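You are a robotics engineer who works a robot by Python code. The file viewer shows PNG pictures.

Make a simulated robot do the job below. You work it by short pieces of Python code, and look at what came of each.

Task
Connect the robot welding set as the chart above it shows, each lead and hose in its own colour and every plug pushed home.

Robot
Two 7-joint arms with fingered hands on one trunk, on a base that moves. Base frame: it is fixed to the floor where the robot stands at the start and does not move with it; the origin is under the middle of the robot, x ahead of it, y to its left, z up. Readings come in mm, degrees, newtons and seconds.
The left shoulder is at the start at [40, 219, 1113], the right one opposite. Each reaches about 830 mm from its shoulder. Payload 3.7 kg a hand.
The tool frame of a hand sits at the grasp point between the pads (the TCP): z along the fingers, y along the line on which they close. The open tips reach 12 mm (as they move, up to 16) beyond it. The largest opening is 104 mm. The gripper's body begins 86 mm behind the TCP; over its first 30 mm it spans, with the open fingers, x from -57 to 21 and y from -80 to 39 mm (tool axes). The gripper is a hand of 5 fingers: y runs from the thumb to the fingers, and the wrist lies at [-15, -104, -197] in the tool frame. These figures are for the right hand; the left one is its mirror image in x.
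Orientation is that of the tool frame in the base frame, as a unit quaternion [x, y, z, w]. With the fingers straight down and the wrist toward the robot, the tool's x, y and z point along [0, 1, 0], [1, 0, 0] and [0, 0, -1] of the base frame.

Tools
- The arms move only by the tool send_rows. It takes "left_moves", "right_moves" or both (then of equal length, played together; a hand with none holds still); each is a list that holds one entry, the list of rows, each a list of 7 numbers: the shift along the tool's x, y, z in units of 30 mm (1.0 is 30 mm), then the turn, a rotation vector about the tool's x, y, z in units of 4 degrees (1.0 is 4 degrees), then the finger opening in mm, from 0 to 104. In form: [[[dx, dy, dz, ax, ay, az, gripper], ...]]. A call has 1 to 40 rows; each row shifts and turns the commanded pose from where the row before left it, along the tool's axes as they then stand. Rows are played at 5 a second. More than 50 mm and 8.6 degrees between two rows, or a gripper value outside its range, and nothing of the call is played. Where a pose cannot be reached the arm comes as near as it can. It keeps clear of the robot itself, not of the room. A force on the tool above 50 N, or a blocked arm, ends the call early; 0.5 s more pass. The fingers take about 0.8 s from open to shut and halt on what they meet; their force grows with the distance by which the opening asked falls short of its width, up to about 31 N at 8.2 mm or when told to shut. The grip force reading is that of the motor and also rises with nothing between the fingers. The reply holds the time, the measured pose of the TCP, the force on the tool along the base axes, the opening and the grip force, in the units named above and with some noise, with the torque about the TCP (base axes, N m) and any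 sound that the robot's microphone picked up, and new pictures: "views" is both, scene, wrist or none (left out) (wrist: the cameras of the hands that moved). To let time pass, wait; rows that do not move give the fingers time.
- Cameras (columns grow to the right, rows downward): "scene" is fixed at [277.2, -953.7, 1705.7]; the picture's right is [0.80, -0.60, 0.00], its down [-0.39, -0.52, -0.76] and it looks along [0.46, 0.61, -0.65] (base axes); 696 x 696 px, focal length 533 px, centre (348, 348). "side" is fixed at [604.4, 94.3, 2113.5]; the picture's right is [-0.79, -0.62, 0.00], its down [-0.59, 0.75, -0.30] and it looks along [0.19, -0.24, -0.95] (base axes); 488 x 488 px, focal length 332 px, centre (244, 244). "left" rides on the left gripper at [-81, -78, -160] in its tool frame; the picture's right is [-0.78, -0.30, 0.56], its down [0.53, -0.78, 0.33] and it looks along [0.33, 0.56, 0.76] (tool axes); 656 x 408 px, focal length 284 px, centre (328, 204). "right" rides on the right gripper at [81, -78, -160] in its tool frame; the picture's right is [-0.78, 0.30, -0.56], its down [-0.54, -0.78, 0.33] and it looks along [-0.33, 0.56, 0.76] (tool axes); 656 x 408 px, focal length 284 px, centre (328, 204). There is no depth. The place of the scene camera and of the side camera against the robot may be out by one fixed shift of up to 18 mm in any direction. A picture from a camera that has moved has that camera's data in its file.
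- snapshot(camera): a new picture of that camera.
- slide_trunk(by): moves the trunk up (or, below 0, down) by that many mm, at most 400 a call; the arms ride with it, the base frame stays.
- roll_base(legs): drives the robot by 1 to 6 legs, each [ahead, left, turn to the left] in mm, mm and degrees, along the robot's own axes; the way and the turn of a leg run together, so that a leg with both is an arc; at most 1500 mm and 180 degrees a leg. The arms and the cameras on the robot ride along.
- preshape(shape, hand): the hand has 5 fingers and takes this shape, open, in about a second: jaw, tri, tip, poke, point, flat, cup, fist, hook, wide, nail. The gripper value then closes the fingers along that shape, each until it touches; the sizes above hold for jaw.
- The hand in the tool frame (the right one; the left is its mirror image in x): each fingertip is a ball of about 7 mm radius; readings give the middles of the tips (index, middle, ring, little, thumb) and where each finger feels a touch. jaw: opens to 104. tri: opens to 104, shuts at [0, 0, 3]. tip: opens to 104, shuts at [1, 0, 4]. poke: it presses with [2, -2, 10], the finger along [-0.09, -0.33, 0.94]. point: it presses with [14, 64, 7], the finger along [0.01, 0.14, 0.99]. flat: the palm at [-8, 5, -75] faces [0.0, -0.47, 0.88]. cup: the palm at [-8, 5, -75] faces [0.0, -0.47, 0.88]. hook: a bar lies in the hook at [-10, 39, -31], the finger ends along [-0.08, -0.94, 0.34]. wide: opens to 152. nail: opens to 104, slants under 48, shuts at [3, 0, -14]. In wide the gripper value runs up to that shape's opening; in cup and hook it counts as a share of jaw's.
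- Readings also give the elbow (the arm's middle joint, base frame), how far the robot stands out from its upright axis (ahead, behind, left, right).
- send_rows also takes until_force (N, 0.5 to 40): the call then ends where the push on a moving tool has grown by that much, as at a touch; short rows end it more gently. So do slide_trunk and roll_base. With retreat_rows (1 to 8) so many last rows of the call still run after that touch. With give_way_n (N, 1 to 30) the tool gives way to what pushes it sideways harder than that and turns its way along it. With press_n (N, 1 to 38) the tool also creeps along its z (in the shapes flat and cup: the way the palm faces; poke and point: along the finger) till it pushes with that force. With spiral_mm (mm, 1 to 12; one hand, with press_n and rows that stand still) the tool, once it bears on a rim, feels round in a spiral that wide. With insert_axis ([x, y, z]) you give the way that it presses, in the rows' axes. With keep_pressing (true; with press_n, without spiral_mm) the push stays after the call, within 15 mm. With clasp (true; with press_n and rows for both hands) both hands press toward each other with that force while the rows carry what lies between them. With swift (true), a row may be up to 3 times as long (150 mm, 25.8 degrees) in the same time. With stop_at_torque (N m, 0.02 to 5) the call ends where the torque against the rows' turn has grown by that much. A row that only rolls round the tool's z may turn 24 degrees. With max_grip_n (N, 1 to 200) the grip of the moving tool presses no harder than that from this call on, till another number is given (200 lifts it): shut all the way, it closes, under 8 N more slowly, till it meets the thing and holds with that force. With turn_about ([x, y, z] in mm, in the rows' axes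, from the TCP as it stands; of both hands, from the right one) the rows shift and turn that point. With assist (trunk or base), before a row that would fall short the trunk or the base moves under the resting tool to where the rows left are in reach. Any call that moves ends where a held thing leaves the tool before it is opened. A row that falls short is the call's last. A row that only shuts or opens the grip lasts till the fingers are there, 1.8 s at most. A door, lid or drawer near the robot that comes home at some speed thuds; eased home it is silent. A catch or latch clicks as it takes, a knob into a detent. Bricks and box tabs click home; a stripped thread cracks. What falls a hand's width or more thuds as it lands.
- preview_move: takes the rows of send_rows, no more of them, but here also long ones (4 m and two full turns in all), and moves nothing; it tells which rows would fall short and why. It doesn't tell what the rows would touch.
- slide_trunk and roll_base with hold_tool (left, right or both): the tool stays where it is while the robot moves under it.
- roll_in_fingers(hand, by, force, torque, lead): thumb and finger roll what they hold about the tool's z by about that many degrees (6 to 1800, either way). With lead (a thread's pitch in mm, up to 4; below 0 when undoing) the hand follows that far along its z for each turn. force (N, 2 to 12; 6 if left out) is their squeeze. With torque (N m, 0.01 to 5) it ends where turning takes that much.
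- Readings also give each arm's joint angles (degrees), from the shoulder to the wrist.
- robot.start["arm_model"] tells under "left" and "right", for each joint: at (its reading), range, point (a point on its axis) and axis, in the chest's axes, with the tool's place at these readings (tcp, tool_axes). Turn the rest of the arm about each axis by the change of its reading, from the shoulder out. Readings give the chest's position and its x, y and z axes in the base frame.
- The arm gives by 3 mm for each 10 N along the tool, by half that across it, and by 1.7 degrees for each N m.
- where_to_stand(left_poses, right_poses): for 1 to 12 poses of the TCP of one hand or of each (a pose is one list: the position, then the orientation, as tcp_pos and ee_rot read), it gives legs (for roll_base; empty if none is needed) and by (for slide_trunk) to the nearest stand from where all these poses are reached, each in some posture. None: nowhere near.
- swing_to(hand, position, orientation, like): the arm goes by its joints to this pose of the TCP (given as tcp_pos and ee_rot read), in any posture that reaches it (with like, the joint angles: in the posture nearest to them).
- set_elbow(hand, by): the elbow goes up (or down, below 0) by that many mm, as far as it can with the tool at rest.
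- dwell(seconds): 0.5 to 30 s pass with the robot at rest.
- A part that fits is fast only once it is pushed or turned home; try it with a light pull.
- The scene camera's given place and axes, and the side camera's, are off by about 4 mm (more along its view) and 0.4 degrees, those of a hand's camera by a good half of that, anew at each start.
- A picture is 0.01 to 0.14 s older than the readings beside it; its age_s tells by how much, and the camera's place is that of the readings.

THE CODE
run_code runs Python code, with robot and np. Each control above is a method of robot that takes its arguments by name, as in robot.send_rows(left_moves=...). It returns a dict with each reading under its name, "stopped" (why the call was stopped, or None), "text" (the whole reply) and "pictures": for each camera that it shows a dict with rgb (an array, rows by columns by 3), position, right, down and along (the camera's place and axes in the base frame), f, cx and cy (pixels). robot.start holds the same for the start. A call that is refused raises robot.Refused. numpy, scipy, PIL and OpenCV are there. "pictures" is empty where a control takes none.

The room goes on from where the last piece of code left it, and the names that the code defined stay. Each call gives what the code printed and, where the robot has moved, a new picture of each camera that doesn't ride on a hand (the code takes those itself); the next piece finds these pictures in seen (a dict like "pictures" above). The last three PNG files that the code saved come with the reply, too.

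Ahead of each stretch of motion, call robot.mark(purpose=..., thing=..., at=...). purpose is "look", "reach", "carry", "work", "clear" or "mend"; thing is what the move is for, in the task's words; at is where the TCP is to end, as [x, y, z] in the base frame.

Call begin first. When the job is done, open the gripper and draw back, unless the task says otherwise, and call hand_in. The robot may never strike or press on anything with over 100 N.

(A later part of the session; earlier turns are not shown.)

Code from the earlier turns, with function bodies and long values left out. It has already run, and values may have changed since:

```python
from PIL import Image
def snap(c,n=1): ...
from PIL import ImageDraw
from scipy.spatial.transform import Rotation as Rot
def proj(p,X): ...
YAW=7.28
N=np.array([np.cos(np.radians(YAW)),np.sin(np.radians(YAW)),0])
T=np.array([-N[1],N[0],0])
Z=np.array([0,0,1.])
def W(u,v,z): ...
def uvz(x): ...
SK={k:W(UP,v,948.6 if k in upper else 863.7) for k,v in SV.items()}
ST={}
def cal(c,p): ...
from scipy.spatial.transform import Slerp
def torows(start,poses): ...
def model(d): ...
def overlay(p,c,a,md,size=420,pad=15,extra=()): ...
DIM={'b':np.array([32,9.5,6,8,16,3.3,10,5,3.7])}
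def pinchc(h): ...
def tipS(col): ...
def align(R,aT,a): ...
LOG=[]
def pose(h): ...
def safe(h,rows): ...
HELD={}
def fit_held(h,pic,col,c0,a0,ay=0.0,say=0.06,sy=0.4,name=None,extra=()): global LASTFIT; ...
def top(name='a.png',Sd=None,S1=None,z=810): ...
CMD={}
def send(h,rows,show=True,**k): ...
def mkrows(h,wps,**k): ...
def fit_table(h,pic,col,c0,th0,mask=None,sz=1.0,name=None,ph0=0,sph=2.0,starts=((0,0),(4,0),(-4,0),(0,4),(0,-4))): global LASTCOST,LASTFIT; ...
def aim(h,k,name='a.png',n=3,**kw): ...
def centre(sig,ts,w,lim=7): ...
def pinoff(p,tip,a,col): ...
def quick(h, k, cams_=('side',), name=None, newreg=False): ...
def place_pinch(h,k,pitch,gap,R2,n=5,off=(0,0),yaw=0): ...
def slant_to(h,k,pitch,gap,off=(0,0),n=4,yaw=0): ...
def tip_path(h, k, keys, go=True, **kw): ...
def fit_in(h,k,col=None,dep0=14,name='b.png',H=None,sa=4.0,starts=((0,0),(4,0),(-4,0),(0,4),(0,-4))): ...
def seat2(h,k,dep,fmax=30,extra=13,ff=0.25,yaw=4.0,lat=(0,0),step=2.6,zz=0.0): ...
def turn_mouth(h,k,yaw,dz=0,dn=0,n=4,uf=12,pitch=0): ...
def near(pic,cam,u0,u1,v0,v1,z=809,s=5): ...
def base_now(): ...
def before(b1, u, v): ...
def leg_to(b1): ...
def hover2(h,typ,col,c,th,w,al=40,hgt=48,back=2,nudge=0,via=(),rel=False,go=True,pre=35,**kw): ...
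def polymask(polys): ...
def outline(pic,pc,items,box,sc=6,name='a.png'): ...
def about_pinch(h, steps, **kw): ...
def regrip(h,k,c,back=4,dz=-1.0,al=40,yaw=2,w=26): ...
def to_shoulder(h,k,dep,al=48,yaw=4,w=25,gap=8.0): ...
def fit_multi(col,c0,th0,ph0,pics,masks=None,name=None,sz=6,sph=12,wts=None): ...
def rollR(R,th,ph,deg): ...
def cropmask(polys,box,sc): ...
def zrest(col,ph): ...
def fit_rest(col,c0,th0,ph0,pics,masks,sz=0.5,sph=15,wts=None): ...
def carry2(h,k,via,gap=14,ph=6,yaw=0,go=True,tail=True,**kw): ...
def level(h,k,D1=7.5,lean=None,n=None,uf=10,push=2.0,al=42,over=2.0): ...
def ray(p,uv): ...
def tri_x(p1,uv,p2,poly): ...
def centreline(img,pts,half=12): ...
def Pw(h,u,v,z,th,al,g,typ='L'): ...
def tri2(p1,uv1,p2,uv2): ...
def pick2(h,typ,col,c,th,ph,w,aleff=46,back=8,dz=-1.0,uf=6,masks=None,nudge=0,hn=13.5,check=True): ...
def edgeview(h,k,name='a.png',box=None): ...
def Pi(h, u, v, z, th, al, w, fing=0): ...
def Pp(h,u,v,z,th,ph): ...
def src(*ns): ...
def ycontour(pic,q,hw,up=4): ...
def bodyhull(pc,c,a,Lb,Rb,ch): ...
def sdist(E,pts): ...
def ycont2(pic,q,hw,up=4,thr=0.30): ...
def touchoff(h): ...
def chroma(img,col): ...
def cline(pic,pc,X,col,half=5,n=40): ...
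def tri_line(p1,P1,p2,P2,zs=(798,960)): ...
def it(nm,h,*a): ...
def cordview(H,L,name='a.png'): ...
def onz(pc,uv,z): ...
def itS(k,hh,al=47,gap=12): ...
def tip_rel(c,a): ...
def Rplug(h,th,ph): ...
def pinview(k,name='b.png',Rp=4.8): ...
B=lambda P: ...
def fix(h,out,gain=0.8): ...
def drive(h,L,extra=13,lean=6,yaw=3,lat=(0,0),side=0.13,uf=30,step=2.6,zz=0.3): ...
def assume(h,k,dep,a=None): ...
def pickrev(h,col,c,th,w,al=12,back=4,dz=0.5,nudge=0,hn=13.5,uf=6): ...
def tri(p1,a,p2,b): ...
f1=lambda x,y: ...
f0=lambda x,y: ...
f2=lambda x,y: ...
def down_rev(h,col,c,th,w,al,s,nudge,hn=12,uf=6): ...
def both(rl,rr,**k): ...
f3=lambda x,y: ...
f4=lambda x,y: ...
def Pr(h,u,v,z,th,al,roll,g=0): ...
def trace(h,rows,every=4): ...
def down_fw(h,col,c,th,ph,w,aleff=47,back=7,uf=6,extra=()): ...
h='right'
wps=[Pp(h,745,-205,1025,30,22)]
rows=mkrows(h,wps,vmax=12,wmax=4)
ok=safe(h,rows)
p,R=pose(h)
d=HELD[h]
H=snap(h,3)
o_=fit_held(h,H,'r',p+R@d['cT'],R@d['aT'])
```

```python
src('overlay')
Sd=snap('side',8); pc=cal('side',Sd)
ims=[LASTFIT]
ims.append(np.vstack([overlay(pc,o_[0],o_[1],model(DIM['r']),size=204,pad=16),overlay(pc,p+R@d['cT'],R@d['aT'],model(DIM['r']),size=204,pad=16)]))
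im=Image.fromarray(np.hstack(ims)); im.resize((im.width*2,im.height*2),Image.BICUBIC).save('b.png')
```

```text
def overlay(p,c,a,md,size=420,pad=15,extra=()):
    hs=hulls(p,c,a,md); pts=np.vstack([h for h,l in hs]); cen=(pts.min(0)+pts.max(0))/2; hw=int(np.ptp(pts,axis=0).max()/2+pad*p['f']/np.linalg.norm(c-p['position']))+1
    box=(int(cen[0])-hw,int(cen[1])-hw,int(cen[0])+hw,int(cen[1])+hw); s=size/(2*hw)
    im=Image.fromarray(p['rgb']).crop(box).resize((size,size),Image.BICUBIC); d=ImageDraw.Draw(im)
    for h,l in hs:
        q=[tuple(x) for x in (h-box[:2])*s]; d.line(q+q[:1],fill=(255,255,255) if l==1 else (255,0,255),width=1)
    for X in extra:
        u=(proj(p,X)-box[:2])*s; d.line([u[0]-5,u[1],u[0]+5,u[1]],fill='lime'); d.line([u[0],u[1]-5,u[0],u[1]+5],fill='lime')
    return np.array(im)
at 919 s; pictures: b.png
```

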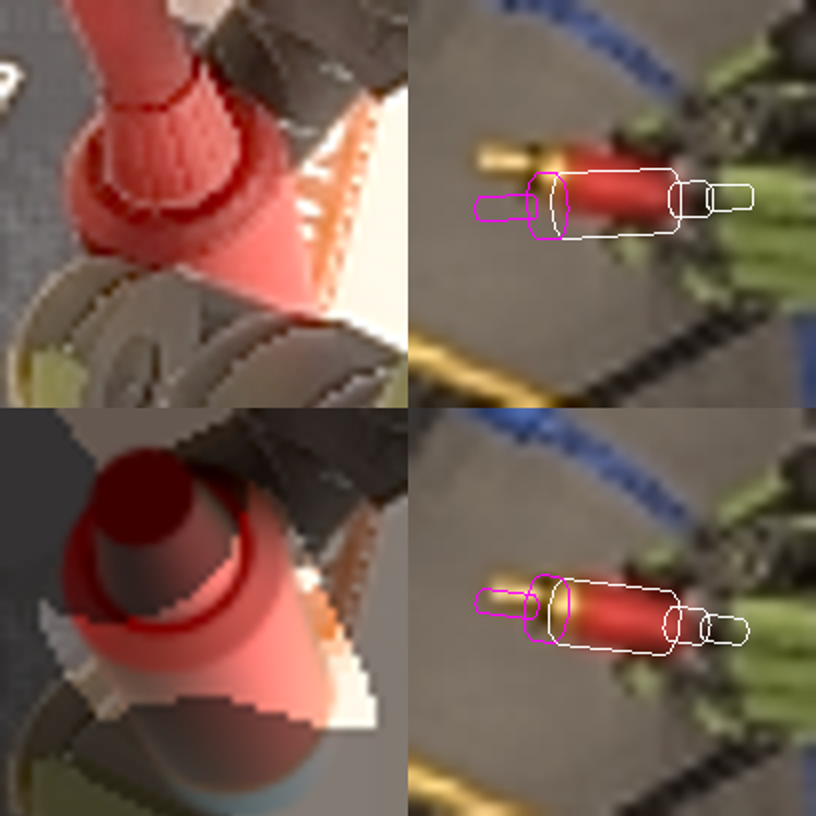

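```python
k='HOTOUT'
r=carry2(h,k,via=[(775,-262,975,8,4)],ph=2,gap=17,vmax=22,wmax=5)
if r is not None:
    e=quick(h,k,cams_=('side','scene'),name='b.png',newreg=True)
```

```text
predicted q [ 103.   40. -119.   91.  -73.   15.  114.] e 0.0 elbow [ 482. -574. 1199.] lowest 1133
  rows 13
t 921.6 stopped: None
  right uvz [ 805.89 -277.05  944.1 ] F [-1.32 -0.84 -0.9 ] w 8.9 g 30.9 q [104.4, 38.6, -120.5, 90.9, -71.4, 15.0, 114.2] elb [ 485. -572. 1201.]
  | right_touch: [[0.5, 9.1, 2.7], -, -, -, [-3.7, -6.9, 2.3]]
  | right joints allow a turn about the tool's z of: [10.0, -250.0]
  err uvz [ 1.36  2.21 -1.59] rot [-0.62  0.18  0.29]
  scores {'cHOT': 0.61, 'cCOLD': 0.33, 'FEED': 0.56, 'ROBOT': 0.14, 'PLUS': 0.65, 'MINUS': 0.73, 'HOTOUT': 0.43, 'COLDIN': 0.74, 'POWER': 0.72}
  reg ['cHOT', 'FEED', 'PLUS', 'MINUS', 'HOTOUT', 'COLDIN', 'POWER'] [ 0.61  1.35 -0.08] [ 0.02  0.06 -0.04] sd [0.5 0.1 0.3] rms 0.10
  tip-socket [-18.43  17.74   0.82] yaw 18.2 pitch 1.1 cost 1.08 alpha 40 aT [-0.72  0.28  0.64] pin res [(-0.0, 61)]
at 922 s; pictures: scene, side, b.png
```

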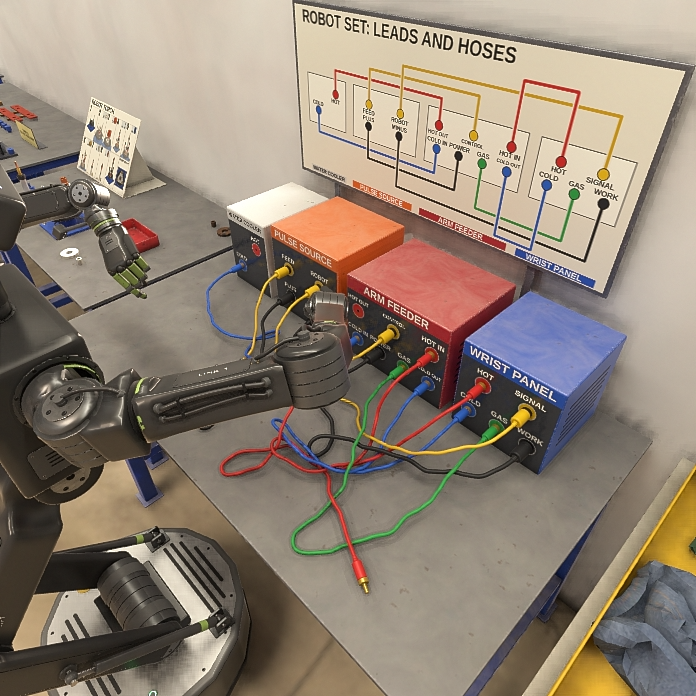

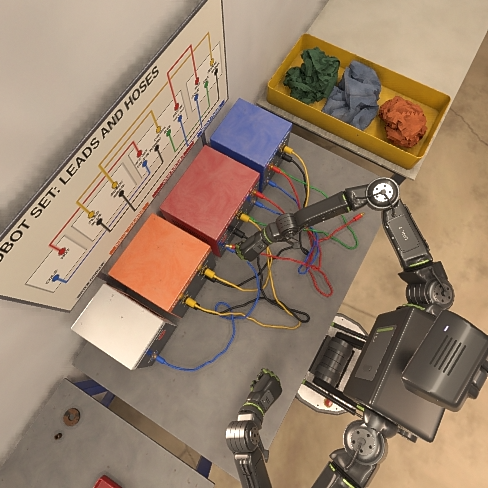

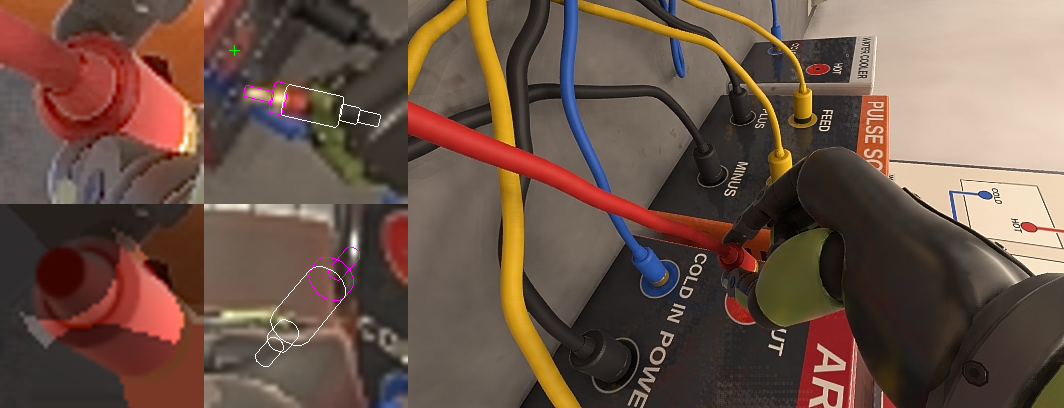

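```python
print(np.round(ST['right_fingertips'],1).tolist())
for nm,H_,S_ in LOG:
    if nm.startswith('pre'):
        try: print(nm, np.round(S_['right_joint angles']).tolist(), uvz(np.array(S_['right_tcp_pos'])).round(), uvz(np.array(S_['right_elbow'])).round())
        except Exception as ex: print(nm,ex); break
print([j['range'] for j in robot.start['arm_model']['right']['joints']] if 'joints' in robot.start['arm_model']['right'] else robot.start['arm_model']['right'].keys())
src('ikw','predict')
```

```text
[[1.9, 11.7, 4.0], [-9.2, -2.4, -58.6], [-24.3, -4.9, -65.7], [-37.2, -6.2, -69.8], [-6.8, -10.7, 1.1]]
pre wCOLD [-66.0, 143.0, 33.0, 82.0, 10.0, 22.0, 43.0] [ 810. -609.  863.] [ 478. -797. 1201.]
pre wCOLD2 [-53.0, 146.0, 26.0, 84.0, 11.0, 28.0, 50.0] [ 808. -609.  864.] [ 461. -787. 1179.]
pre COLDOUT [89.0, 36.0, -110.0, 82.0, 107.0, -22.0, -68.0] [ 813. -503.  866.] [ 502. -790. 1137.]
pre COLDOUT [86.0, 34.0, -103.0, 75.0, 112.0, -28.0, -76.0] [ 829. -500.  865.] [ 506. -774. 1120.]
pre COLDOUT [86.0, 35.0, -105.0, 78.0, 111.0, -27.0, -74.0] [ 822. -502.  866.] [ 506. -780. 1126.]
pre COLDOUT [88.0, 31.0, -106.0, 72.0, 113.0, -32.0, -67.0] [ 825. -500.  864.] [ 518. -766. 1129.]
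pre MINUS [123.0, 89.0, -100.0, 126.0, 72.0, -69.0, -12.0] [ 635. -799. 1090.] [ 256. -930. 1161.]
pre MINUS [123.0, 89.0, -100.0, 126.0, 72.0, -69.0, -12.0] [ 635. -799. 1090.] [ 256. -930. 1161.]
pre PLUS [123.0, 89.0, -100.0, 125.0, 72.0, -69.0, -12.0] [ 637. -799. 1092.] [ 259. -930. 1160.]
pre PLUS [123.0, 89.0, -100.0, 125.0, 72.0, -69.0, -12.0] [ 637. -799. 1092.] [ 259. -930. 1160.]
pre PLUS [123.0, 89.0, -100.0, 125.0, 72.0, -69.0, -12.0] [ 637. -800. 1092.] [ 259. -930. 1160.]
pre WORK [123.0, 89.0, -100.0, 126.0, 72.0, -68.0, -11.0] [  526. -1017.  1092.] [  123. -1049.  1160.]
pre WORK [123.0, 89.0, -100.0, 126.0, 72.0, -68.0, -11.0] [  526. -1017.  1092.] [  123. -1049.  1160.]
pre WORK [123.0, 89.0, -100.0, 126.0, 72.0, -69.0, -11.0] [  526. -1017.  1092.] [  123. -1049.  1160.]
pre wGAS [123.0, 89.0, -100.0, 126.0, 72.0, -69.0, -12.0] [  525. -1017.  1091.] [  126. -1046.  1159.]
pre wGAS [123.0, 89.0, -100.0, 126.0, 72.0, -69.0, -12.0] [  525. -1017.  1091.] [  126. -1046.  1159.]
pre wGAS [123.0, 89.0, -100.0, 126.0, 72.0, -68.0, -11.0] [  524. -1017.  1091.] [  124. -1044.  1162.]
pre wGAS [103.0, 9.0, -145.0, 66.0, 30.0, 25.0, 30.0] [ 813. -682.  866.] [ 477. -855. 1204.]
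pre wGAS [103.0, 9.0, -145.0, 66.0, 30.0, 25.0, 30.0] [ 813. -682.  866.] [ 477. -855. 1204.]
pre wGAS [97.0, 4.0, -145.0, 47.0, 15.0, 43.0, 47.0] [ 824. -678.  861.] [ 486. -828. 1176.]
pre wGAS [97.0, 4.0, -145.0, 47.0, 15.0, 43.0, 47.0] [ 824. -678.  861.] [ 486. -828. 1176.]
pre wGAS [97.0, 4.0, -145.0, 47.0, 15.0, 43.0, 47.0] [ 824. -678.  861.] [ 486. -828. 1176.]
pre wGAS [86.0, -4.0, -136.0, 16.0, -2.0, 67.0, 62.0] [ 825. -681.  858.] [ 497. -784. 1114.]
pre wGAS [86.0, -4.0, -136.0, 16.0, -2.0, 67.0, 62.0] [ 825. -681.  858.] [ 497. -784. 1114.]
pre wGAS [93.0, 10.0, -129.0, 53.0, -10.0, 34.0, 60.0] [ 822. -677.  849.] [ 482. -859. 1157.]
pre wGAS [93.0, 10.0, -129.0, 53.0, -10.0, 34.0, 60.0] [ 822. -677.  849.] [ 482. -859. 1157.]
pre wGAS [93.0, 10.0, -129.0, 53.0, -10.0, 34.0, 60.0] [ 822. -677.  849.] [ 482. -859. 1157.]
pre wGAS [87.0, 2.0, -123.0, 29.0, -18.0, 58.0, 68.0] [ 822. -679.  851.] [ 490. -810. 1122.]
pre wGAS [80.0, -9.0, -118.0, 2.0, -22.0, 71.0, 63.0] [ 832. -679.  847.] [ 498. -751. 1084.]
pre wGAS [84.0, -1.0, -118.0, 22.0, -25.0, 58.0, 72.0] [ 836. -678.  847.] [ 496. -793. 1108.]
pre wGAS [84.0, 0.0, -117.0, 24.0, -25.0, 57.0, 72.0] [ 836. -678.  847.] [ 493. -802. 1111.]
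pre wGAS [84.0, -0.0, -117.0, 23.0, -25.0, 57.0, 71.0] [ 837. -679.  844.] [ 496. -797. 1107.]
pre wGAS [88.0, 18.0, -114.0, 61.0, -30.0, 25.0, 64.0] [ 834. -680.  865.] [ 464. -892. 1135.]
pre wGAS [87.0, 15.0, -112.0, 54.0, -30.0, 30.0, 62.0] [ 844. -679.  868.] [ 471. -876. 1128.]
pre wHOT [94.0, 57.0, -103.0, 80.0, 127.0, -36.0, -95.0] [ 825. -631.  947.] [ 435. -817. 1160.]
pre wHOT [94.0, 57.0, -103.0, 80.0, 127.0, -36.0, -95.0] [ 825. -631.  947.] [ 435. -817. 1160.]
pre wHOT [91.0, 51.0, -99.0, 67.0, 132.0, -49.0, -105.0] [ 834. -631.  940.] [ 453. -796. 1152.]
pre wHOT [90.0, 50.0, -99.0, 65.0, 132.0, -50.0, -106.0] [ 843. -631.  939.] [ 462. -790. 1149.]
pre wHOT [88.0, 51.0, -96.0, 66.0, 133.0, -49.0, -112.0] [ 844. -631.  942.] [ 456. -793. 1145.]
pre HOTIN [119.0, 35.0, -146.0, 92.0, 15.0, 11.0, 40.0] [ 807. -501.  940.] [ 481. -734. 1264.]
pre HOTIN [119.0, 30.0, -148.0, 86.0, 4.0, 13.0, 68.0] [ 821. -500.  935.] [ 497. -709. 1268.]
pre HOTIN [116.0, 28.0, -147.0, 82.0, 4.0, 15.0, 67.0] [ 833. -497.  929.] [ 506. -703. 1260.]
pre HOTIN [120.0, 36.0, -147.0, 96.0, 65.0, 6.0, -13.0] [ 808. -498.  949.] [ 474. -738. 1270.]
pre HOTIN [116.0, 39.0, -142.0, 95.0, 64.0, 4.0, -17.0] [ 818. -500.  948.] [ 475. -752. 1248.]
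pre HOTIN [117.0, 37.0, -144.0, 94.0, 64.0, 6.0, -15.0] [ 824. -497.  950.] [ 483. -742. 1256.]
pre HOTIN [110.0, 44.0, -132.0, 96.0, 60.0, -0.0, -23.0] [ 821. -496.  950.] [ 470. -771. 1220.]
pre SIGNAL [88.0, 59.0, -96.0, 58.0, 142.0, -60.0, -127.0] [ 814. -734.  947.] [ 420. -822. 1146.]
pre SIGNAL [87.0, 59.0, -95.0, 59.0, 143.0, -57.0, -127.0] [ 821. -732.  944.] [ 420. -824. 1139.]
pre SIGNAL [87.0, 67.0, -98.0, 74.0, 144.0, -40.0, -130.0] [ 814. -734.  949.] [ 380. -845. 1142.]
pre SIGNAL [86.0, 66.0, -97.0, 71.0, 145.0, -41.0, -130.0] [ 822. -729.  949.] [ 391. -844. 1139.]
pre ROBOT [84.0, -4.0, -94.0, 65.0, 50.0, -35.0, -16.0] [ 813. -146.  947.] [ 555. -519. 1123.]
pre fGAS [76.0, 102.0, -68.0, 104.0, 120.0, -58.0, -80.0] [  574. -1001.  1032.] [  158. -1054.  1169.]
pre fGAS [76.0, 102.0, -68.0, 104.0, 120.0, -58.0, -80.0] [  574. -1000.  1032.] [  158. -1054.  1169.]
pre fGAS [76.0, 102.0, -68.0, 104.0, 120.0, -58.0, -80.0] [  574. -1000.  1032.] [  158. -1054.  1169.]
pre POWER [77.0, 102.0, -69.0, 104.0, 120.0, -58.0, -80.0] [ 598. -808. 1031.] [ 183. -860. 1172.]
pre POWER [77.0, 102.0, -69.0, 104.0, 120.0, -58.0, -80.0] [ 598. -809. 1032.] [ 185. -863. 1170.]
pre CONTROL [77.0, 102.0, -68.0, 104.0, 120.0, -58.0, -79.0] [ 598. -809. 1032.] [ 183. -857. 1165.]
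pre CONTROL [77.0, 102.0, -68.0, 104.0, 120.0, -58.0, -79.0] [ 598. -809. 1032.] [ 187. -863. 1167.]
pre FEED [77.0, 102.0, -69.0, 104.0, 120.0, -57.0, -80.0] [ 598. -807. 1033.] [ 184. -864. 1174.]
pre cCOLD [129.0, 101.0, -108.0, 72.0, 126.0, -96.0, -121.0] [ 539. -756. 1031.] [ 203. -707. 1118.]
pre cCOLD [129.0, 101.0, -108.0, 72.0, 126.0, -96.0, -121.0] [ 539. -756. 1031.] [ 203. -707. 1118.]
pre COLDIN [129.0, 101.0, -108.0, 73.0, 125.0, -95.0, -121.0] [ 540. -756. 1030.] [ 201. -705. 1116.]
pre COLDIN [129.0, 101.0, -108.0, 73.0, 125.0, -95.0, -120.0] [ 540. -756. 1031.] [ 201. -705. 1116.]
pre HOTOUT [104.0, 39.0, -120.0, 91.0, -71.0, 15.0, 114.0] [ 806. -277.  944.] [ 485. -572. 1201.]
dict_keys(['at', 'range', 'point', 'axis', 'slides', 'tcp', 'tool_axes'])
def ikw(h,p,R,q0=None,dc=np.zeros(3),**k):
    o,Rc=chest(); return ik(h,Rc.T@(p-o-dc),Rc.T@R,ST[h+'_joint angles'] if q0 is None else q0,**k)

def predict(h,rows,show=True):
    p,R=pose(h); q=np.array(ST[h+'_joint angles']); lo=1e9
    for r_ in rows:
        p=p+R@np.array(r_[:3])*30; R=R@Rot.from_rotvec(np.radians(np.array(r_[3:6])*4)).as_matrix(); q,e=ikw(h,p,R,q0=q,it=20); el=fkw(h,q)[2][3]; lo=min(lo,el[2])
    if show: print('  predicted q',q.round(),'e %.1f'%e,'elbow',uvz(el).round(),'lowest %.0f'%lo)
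at 922 s; pictures: none, as the robot has not moved
```

```python
print(robot.start['arm_model']['right']['range'])
for nm,H_,S_ in LOG:
    if nm in('pre wHOT','pre HOTIN','pre COLDOUT','pre wCOLD'): print(nm,np.round(S_['right_fingertips'][0],1),np.round(S_['right_fingertips'][4],1))
def sqrows(h,k,gap=5.0,gain=1.0,n=8,lean=0):
    d=HELD[h]; p,R=pose(h); tipT=d['cT']+tipS(d['col'])*d['aT']; S_=d['reg'](SK[k])
    a=gain*N+(1-gain)*(R@d['aT']); R2=align(R,d['aT'],a/np.linalg.norm(a)); sl=Slerp([0,1],Rot.from_matrix([R,R2])); e=uvz(p+R@tipT-S_); poses=[]
    for i in range(n):
        w=(i+1)/n; l=min(1,w*1.2); l=l*l*(3-2*l); Rk=sl(l).as_matrix(); poses.append((S_+(e[0]+(-gap-e[0])*w*w)*N+(1-l)*(e[1]*T+e[2]*Z)-Rk@tipT,Rk,0))
    return torows((p,R),poses)
rows=sqrows(h,k,gap=6,gain=1.0); trace(h,rows,1); print(safe(h,rows))
```

```text
[[-66.0, 170.0], [-23.0, 147.0], [-147.0, 147.0], [2.0, 144.0], [-164.0, 164.0], [-115.0, 115.0], [-172.0, 172.0]]
pre wCOLD [ 1.4 12.   4. ] [  0.4 -11.9   1.6]
pre COLDOUT [ 1.5 12.6  3.7] [  2.6 -12.3   3.3]
pre COLDOUT [ 1.  13.4  3.8] [ -0.2 -12.3   2. ]
pre COLDOUT [ 1.  13.4  3.8] [ -0.8 -11.9   1.9]
pre COLDOUT [ 1.  13.4  3.8] [ -0.1 -12.8   2. ]
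pre wHOT [ 0.5 14.3  4. ] [  1.  -10.4   1.8]
pre wHOT [ 0.5 14.3  4. ] [  1.  -10.4   1.8]
pre wHOT [ 0.5 14.3  4. ] [  1.  -10.4   1.8]
pre wHOT [ 0.8 13.5  3.9] [ 0.1 -9.8  1.8]
pre wHOT [ 0.8 13.5  3.9] [  0.7 -11.1   1.7]
pre HOTIN [ 0.9 11.4  4.6] [ -3.4 -12.8   3. ]
pre HOTIN [ 0.9 11.4  4.6] [ -1.4 -12.5   3.3]
pre HOTIN [ 0.9 11.4  4.6] [ -1.4 -12.5   3.3]
pre HOTIN [ 0.8 10.2  4.5] [  0.1 -13.9   0.8]
pre HOTIN [ 0.8 10.2  4.5] [  1.  -13.7   1.7]
pre HOTIN [ 0.8 10.2  4.5] [  2.4 -14.2   2.6]
pre HOTIN [ 0.8 10.2  4.5] [  0.6 -14.    2.4]
    0 [ 807. -277.  943.] [ 105.   38. -122.   91.  -73.   14.  117.] e0 [ 485. -567. 1208.]
    1 [ 807. -277.  943.] [ 111.   34. -131.   92.  -78.    8.  129.] e0 [ 488. -552. 1234.]
    2 [ 807. -278.  944.] [ 119.   27. -145.   93.  -43.   -2.  106.] e1 [ 491. -517. 1274.]
    3 [ 808. -278.  944.] [ 119.   25. -145.   94.    9.   -6.   58.] e0 [ 493. -511. 1277.]
    4 [ 810. -279.  944.] [ 119.   24. -145.   95.   18.   -9.   53.] e0 [ 494. -506. 1279.]
    5 [ 812. -279.  944.] [ 120.   23. -145.   95.   22.  -12.   52.] e0 [ 495. -501. 1281.]
    6 [ 814. -279.  944.] [ 119.   23. -145.   94.   23.  -12.   51.] e0 [ 496. -499. 1280.]
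    7 [ 817. -279.  944.] [ 119.   23. -145.   94.   23.  -11.   51.] e0 [ 497. -498. 1280.]
True
at 922 s; pictures: scene, side
```

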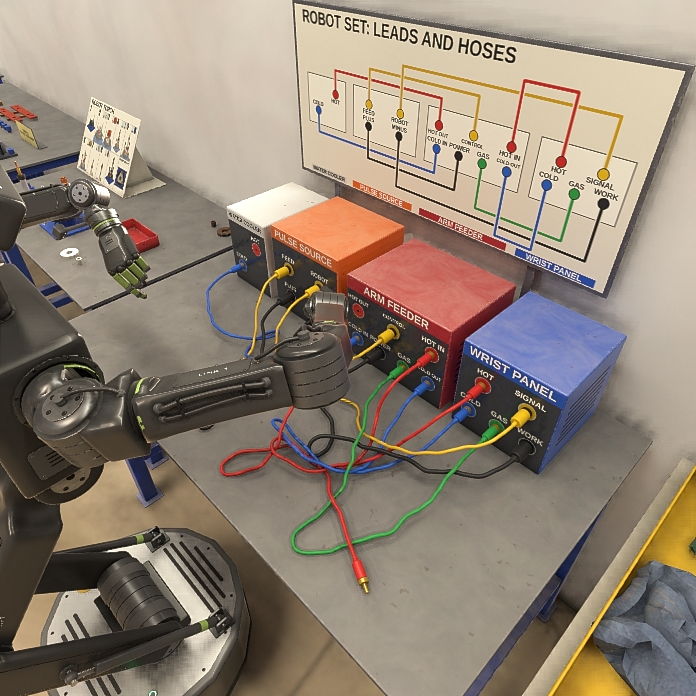

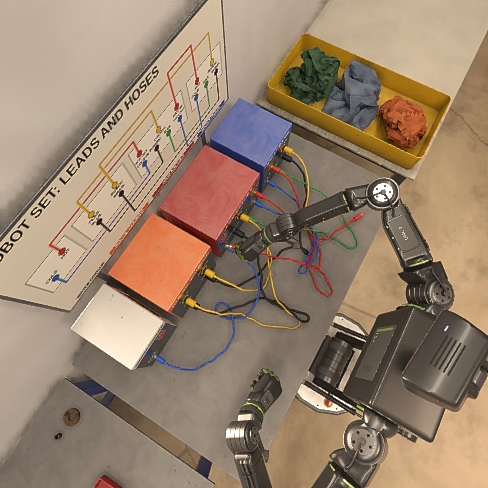

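```python
rows=sqrows(h,k,gap=11,gain=0.75,n=8)
if safe(h,rows):
    r=send(h,rows)
    print(np.round(ST['right_fingertips'][0],1),np.round(ST['right_fingertips'][4],1))
    e=quick(h,k,cams_=('side','scene'),name='a.png',newreg=True); pinview(k,'b.png',3.3)
```

```text
t 923.7 stopped: None
  right uvz [ 811.79 -282.95  944.5 ] F [-0.56 -0.43 -0.7 ] w 9.2 g 31.3 q [97.1, 39.5, -109.7, 94.5, -118.7, 26.1, 163.8] elb [ 487. -576. 1180.]
  | right_touch: [[1.2, 7.7, 4.2], -, -, -, [4.0, -7.9, 2.0]]
  | right joints allow a turn about the tool's z of: [0.0, -280.0]
[ 1.2 11.9  4.1] [  4.5 -12.5   2.4]
  scores {'FEED': 0.61, 'ROBOT': 0.67, 'PLUS': 0.64, 'MINUS': 0.73, 'HOTOUT': 0.27, 'COLDIN': 0.73, 'POWER': 0.69}
  reg ['FEED', 'ROBOT', 'PLUS', 'MINUS', 'COLDIN', 'POWER'] [-0.42  0.54  0.17] [ 0.04 -0.09  0.05] sd [0.4 0.2 0.4] rms 0.05
  tip-socket [ -5.1  -16.32  -3.76] yaw -12.2 pitch -2.4 cost 1.68 alpha 45 aT [-0.71 -0.01  0.71] pin res [(-1.7, 31)]
at 924 s; pictures: scene, side, a.png, b.png
```

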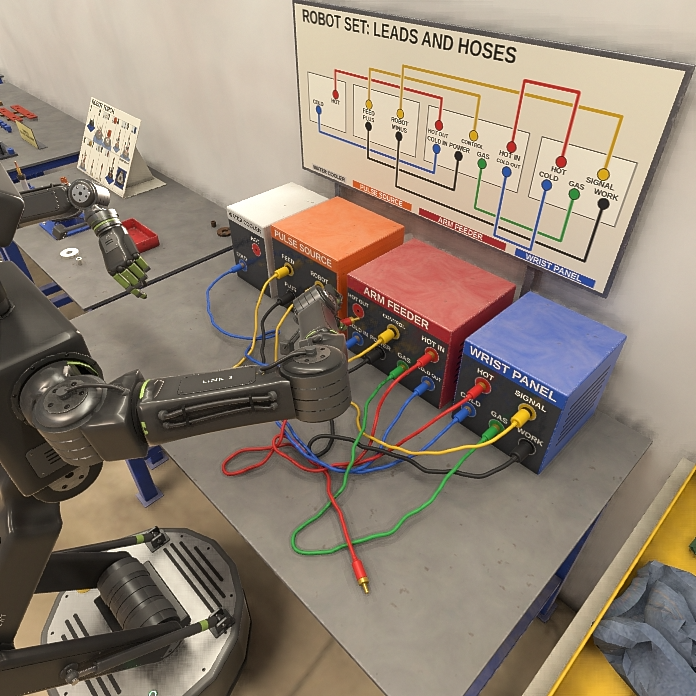

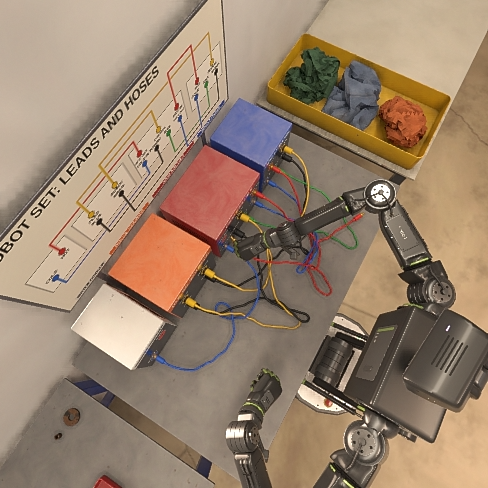

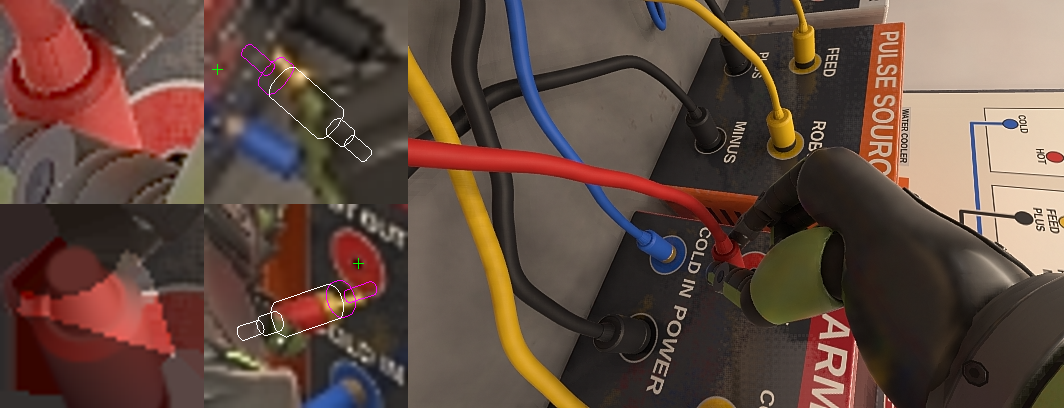

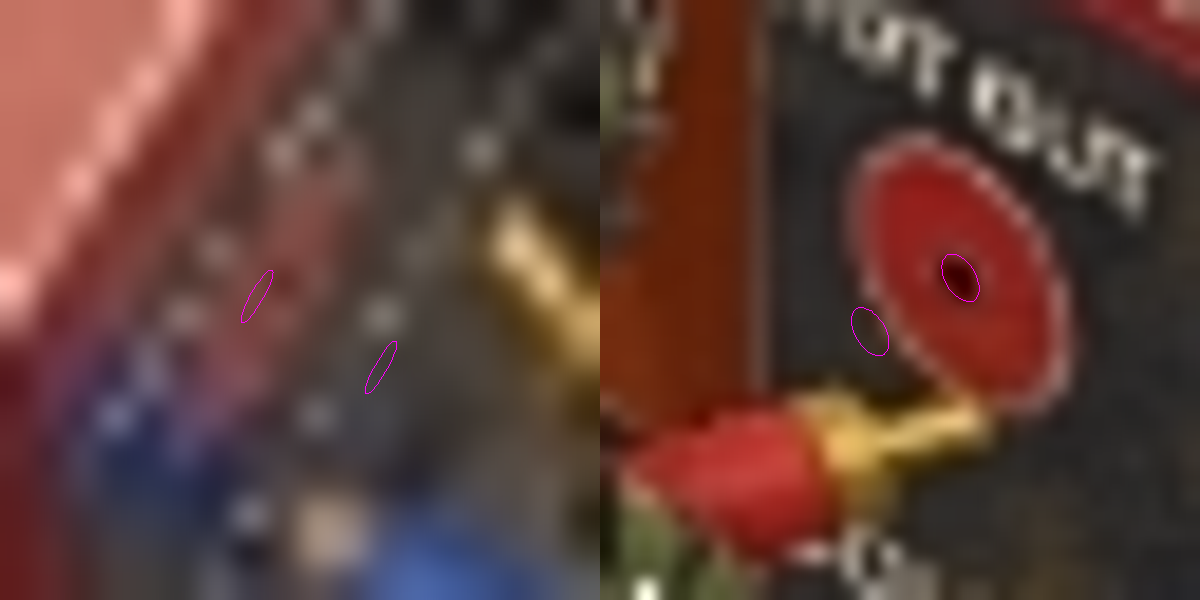

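```python
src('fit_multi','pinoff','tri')
e=quick(h,k,cams_=('side','scene'),name='a.png',newreg=False)
e=quick(h,k,cams_=('side','scene'),name='a.png',newreg=False)
```

```text
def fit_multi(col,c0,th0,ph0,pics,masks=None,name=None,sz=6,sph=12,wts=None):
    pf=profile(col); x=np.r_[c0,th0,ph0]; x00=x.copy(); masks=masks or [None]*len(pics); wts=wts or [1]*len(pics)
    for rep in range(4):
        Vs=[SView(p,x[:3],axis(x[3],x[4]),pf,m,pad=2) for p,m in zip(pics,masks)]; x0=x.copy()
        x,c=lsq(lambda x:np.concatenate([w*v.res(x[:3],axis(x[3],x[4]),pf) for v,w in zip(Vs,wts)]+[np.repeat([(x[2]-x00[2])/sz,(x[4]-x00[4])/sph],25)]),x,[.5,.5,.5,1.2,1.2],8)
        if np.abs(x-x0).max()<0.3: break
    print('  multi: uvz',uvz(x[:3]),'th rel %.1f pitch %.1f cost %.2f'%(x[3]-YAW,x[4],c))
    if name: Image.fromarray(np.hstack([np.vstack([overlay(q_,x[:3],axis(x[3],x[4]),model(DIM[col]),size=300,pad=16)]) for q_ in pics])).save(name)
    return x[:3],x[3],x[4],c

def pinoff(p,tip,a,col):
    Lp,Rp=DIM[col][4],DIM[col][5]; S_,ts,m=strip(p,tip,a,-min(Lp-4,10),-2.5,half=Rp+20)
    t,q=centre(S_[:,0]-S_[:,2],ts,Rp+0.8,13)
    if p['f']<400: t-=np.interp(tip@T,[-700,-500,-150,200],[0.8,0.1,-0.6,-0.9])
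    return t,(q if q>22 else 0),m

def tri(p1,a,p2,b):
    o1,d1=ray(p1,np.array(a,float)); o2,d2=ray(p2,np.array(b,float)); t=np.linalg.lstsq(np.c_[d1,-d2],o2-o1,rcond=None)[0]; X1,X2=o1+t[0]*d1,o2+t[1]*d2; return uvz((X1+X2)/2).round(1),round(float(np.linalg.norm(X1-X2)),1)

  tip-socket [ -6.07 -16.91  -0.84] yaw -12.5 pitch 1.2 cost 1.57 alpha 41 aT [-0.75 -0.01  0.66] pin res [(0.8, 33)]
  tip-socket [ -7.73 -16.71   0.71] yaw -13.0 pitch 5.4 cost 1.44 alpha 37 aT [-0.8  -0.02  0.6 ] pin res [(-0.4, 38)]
at 924 s; pictures: a.png
```

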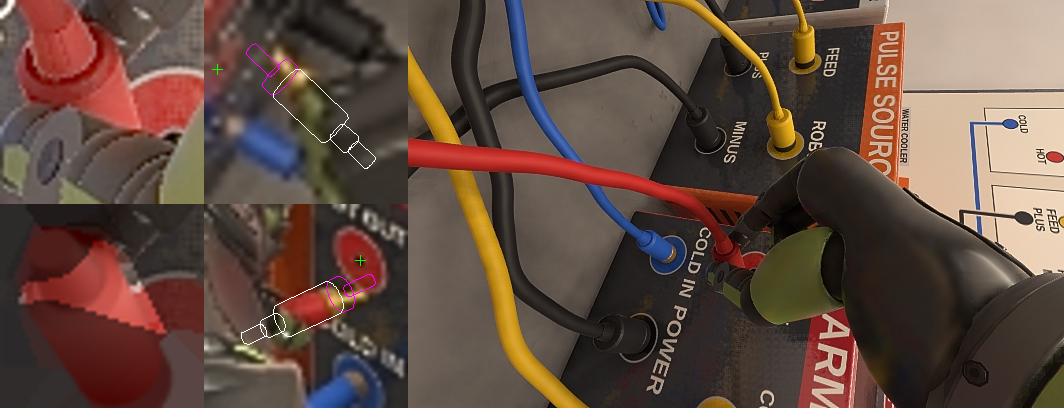

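```python
Sd=snap('side',12); S1=snap('scene',12); H=snap(h,4)
pS,pC=cal('side',Sd),cal('scene',S1)
def crop(pic,cx,cy,hw,size=640,grid=2):
    b=(int(cx)-hw,int(cy)-hw,int(cx)+hw,int(cy)+hw); s=size/(2*hw)
    im=Image.fromarray(pic['rgb']).crop(b).resize((size,size),Image.BICUBIC); d_=ImageDraw.Draw(im)
    for x in range(b[0],b[2]):
        if x%grid==0: d_.line([(x-b[0])*s,0,(x-b[0])*s,6],fill='white'); 
        if x%(2*grid)==0: d_.text(((x-b[0])*s-8,8),str(x),fill='cyan')
    for y in range(b[1],b[3]):
        if y%grid==0: d_.line([0,(y-b[1])*s,6,(y-b[1])*s],fill='white')
        if y%(2*grid)==0: d_.text((8,(y-b[1])*s-5),str(y),fill='cyan')
    return np.array(im),b,s
c_=SK[k]-30*N-12*T
a1,b1,s1=crop(Sd,*proj(pS,c_),14); a2,b2,s2=crop(S1,*proj(pC,c_),20)
print(b1,s1,b2,s2)
Image.fromarray(np.hstack([a1,a2])).save('a.png')
p,R=pose(h); q_=proj(cal(h,H),p); a3,b3,s3=crop(H,*q_,50,grid=10); print(b3,s3); Image.fromarray(a3).save('b.png')
print(DIM['r'],tipS('r'))
```

```text
(218, 226, 246, 254) 22.857142857142858 (332, 298, 372, 338) 16.0
(273, 206, 373, 306) 6.4
[32.7   9.    7.    9.05 16.2   3.3  10.6   4.9   3.5 ] 39.55
at 924 s; pictures: a.png, b.png
```

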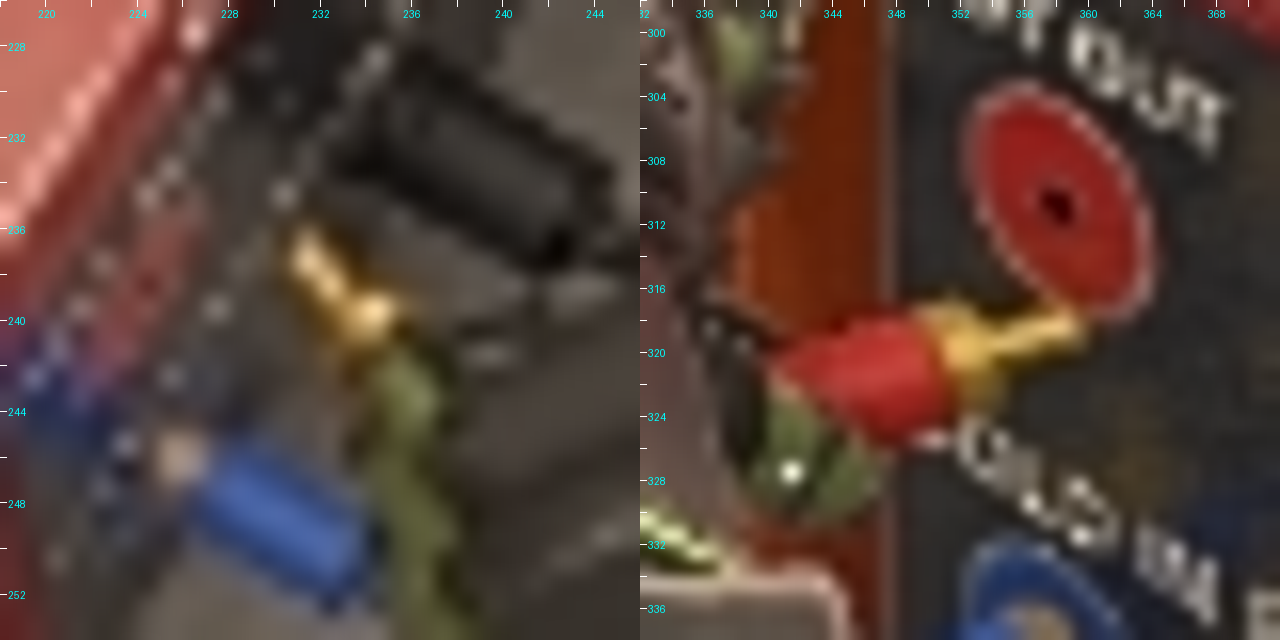

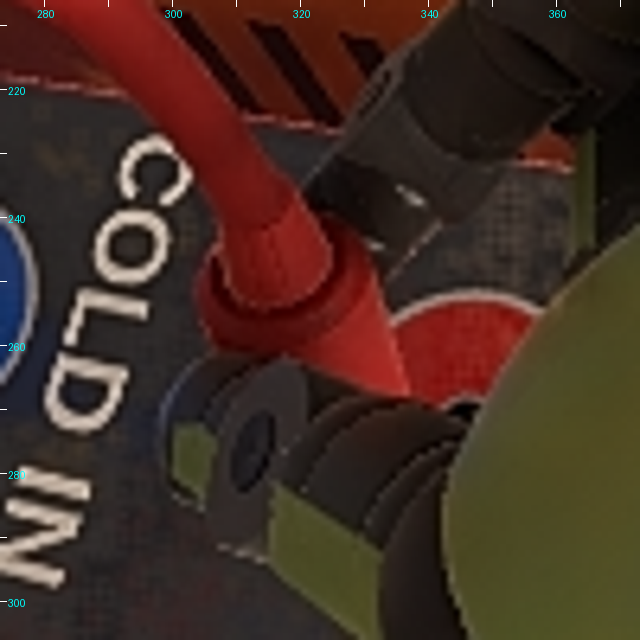

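```python
tp,e1=tri(pS,(230.9,236.3),pC,(359.5,318.4)); rt,e2=tri(pS,(233.1,239.3),pC,(353.6,320.0)); print(tp,e1,rt,e2,'socket',uvz(SK[k]))
pH=cal(h,H); o1,d1=ray(pH,np.array((316.8,250.5))); tipW=W(*tp)
Ltot=32.7+7+16.2
ts=np.linspace(120,220,1001); X=o1+ts[:,None]*d1; dd=np.linalg.norm(X-tipW,axis=1); i=np.argmin(abs(dd-Ltot)+1e3*(ts>200)); rear=X[i]
a_=(tipW-rear)/np.linalg.norm(tipW-rear); print('rear',uvz(rear),'heading',np.degrees(np.arctan2(a_[1],a_[0]))-YAW,'pitch',np.degrees(np.arcsin(a_[2])),'aT',R.T@a_,'cT',R.T@(tipW-39.55*a_-p), 'pinch',uvz(p+R@pinchc(h)))
c_=tipW-39.55*a_
Image.fromarray(np.hstack([overlay(q,c_,a_,model(DIM['r']),size=400,pad=12) for q in (pS,pC,pH)])).save('a.png')
```

```text
[ 853.9 -303.2  945.1] 0.7 [ 840.8 -297.5  944.5] 1.3 socket [ 871.43 -281.22  945.99]
rear [ 801.43 -284.02  942.55] heading -20.079015687210347 pitch 2.6121307358922166 aT [-0.76 -0.15  0.64] cT [-3.94 -3.99  4.81] pinch [ 811.59 -284.85  939.81]
at 924 s; pictures: a.png
```

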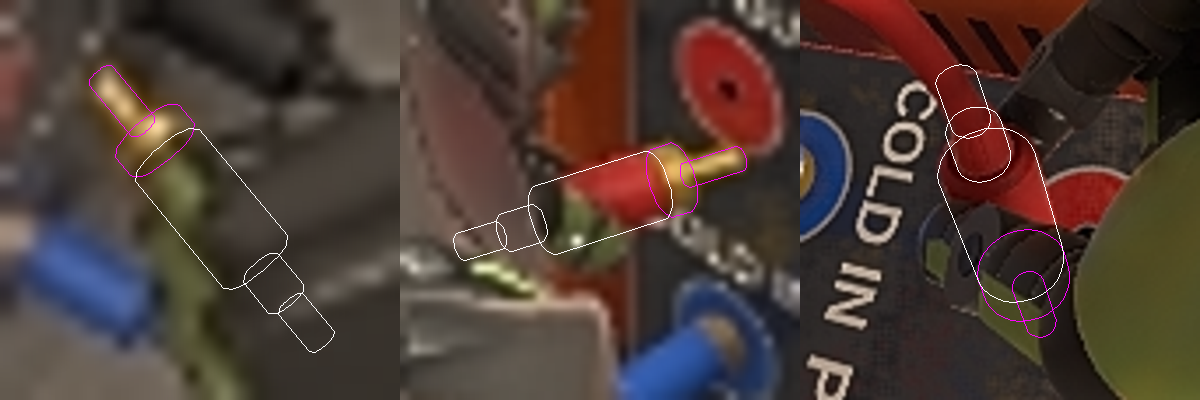

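```python
def setheld(tipW,a_):
    p,R=pose(h); d=HELD[h]; d['aT']=R.T@a_; d['cT']=R.T@(tipW-tipS(d['col'])*a_-p); d['cT0']=d['cT'].copy(); d['reg']=lambda X:X
setheld(tipW,a_)
CMD[h]=None
rows=sqrows(h,k,gap=9,gain=0.65,n=7); trace(h,rows,2)
def views(name='a.png'):
    global Sd,S1,H,pS,pC,pH
    Sd=snap('side',12); S1=snap('scene',12); H=snap(h,4); pS,pC,pH=cal('side',Sd),cal('scene',S1),cal(h,H)
    p,R=pose(h); d=HELD[h]; c_=p+R@(d['cT']+25*d['aT'])
    a1,b1,s1=crop(Sd,*proj(pS,c_),13,size=520); a2,b2,s2=crop(S1,*proj(pC,c_),20,size=520); a3,b3,s3=crop(H,*proj(pH,p),52,size=520,grid=10)
    global CR; CR=[(b1,s1),(b2,s2),(b3,s3)]
    Image.fromarray(np.hstack([a1,a2,a3])).save(name)
def px(i,x,y): b,s=CR[i]; return np.array([(x-520*i)/s+b[0],y/s+b[1]])
def manual(ts_,tc_,rh_,name='b.png'):
    tp,e1=tri(pS,px(0,*ts_),pC,px(1,*tc_)); tipW=W(*tp); o1,d1=ray(pH,px(2,*rh_)); ts=np.linspace(120,195,751); X=o1+ts[:,None]*d1
    rear=X[np.argmin(abs(np.linalg.norm(X-tipW,axis=1)-55.9))]; a_=(tipW-rear)/np.linalg.norm(tipW-rear); p,R=pose(h)
    print('tip-socket',uvz(tipW-SK[k]).round(1),'miss',e1,'heading %.1f pitch %.1f'%(np.degrees(np.arctan2(a_[1],a_[0]))-YAW,np.degrees(np.arcsin(a_[2]))),'aT',R.T@a_,'pinch-rear',uvz(p+R@pinchc(h)-rear))
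    Image.fromarray(np.hstack([overlay(q,tipW-39.55*a_,a_,model(DIM['r']),size=400,pad=12,extra=[SK[k]]) for q in (pS,pC,pH)])).save(name); return tipW,a_
if safe(h,rows):
    r=send(h,rows); print(np.round(ST['right_fingertips'][0],1),np.round(ST['right_fingertips'][4],1)); views()
```

```text
1 [ 811. -281.  945.] [  99.   39. -113.   93. -108.   22.  153.] e0 [ 487. -571. 1189.]
    3 [ 812. -275.  946.] [ 100.   39. -114.   89.  -84.   20.  127.] e0 [ 488. -569. 1191.]
    5 [ 815. -273.  946.] [  97.   39. -109.   87.  -76.   24.  115.] e0 [ 489. -569. 1178.]
    6 [ 817. -273.  946.] [  96.   38. -109.   86.  -76.   24.  114.] e0 [ 490. -568. 1177.]
t 925.4 stopped: None
  right uvz [ 817.44 -272.68  946.3 ] F [-0.71 -0.82  0.4 ] w 9.4 g 31.7 q [94.7, 39.1, -104.7, 86.7, -80.2, 26.1, 117.8] elb [ 486. -573. 1166.]
  | right_touch: [[0.2, 8.8, 4.2], -, -, -, [-2.3, -8.0, 2.5]]
  | right joints allow a turn about the tool's z of: [10.0, -260.0]
[ 1.2 11.9  4.1] [ -2.9 -12.2   2.3]
at 926 s; pictures: scene, side, a.png
```

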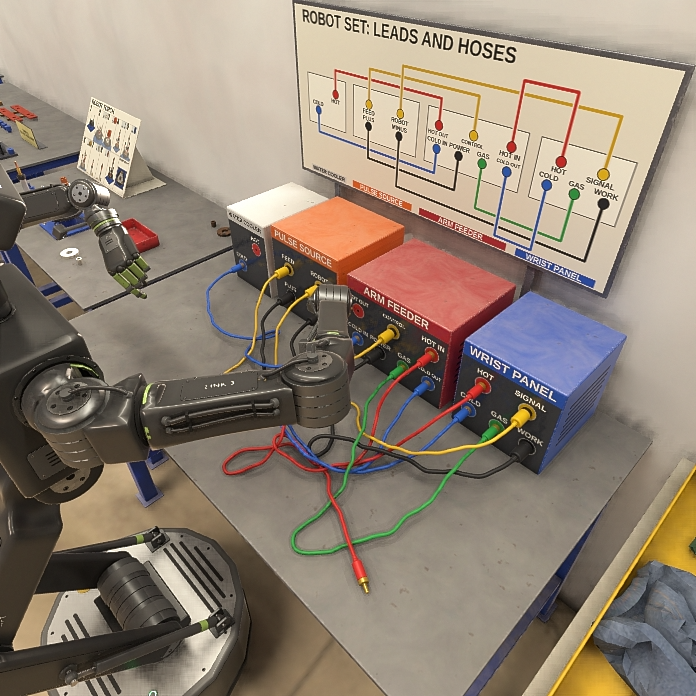

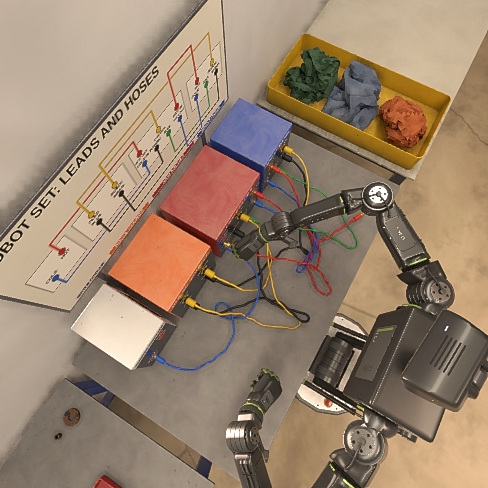

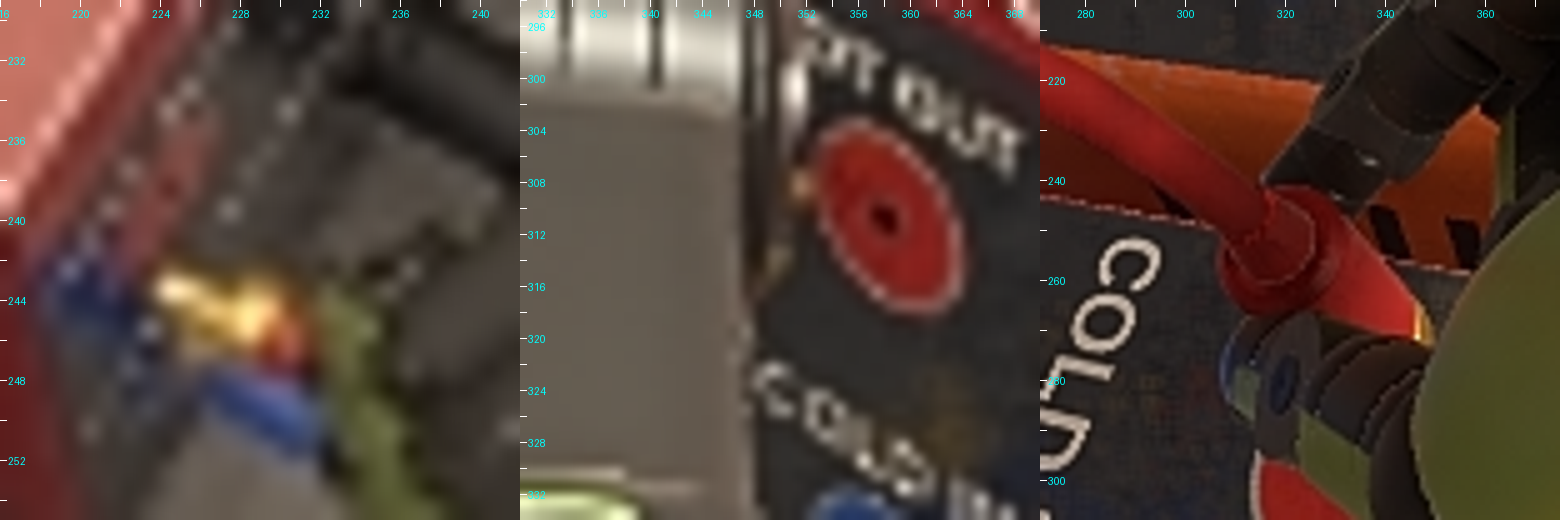

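```python
tipW,a_=manual((160,283),(802,183),(1277,251))
```

```text
tip-socket [-9.6 13.9  5.1] miss 2.6 heading 10.6 pitch 3.7 aT [-0.79  0.17  0.59] pinch-rear [12.78  3.96 -2.5 ]
at 926 s; pictures: b.png
```

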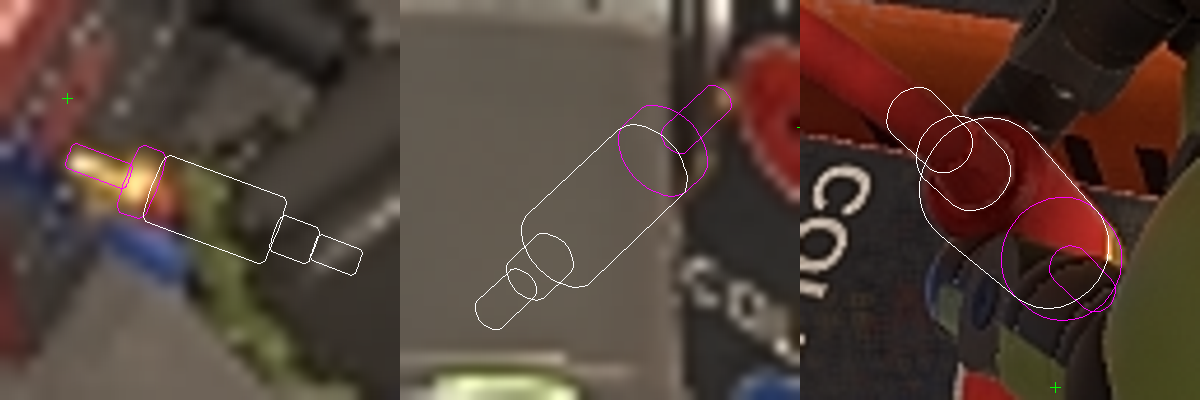

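```python
setheld(tipW,a_)
CMD[h]=None
r=about_pinch(h,[(1.5*w,-8.7*w,-2.0*w,-3*w,0) for w in (0.2,0.55,0.85,1,1)])
print(np.round(ST['right_fingertips'][0],1),np.round(ST['right_fingertips'][4],1)); views()
```

```text
t 927.2 stopped: None
  right uvz [ 820.44 -281.53  943.2 ] F [-0.28  0.14 -0.6 ] w 9.4 g 30.8 q [95.6, 39.2, -107.4, 87.0, -84.1, 24.3, 123.6] elb [ 486. -576. 1173.]
  | right_touch: [[0.3, 8.6, 4.1], -, -, -, [2.2, -8.2, 2.0]]
  | right joints allow a turn about the tool's z of: [0.0, -260.0]
[ 1.2 11.9  4.1] [  2.6 -12.5   2.1]
at 927 s; pictures: scene, side, a.png
```

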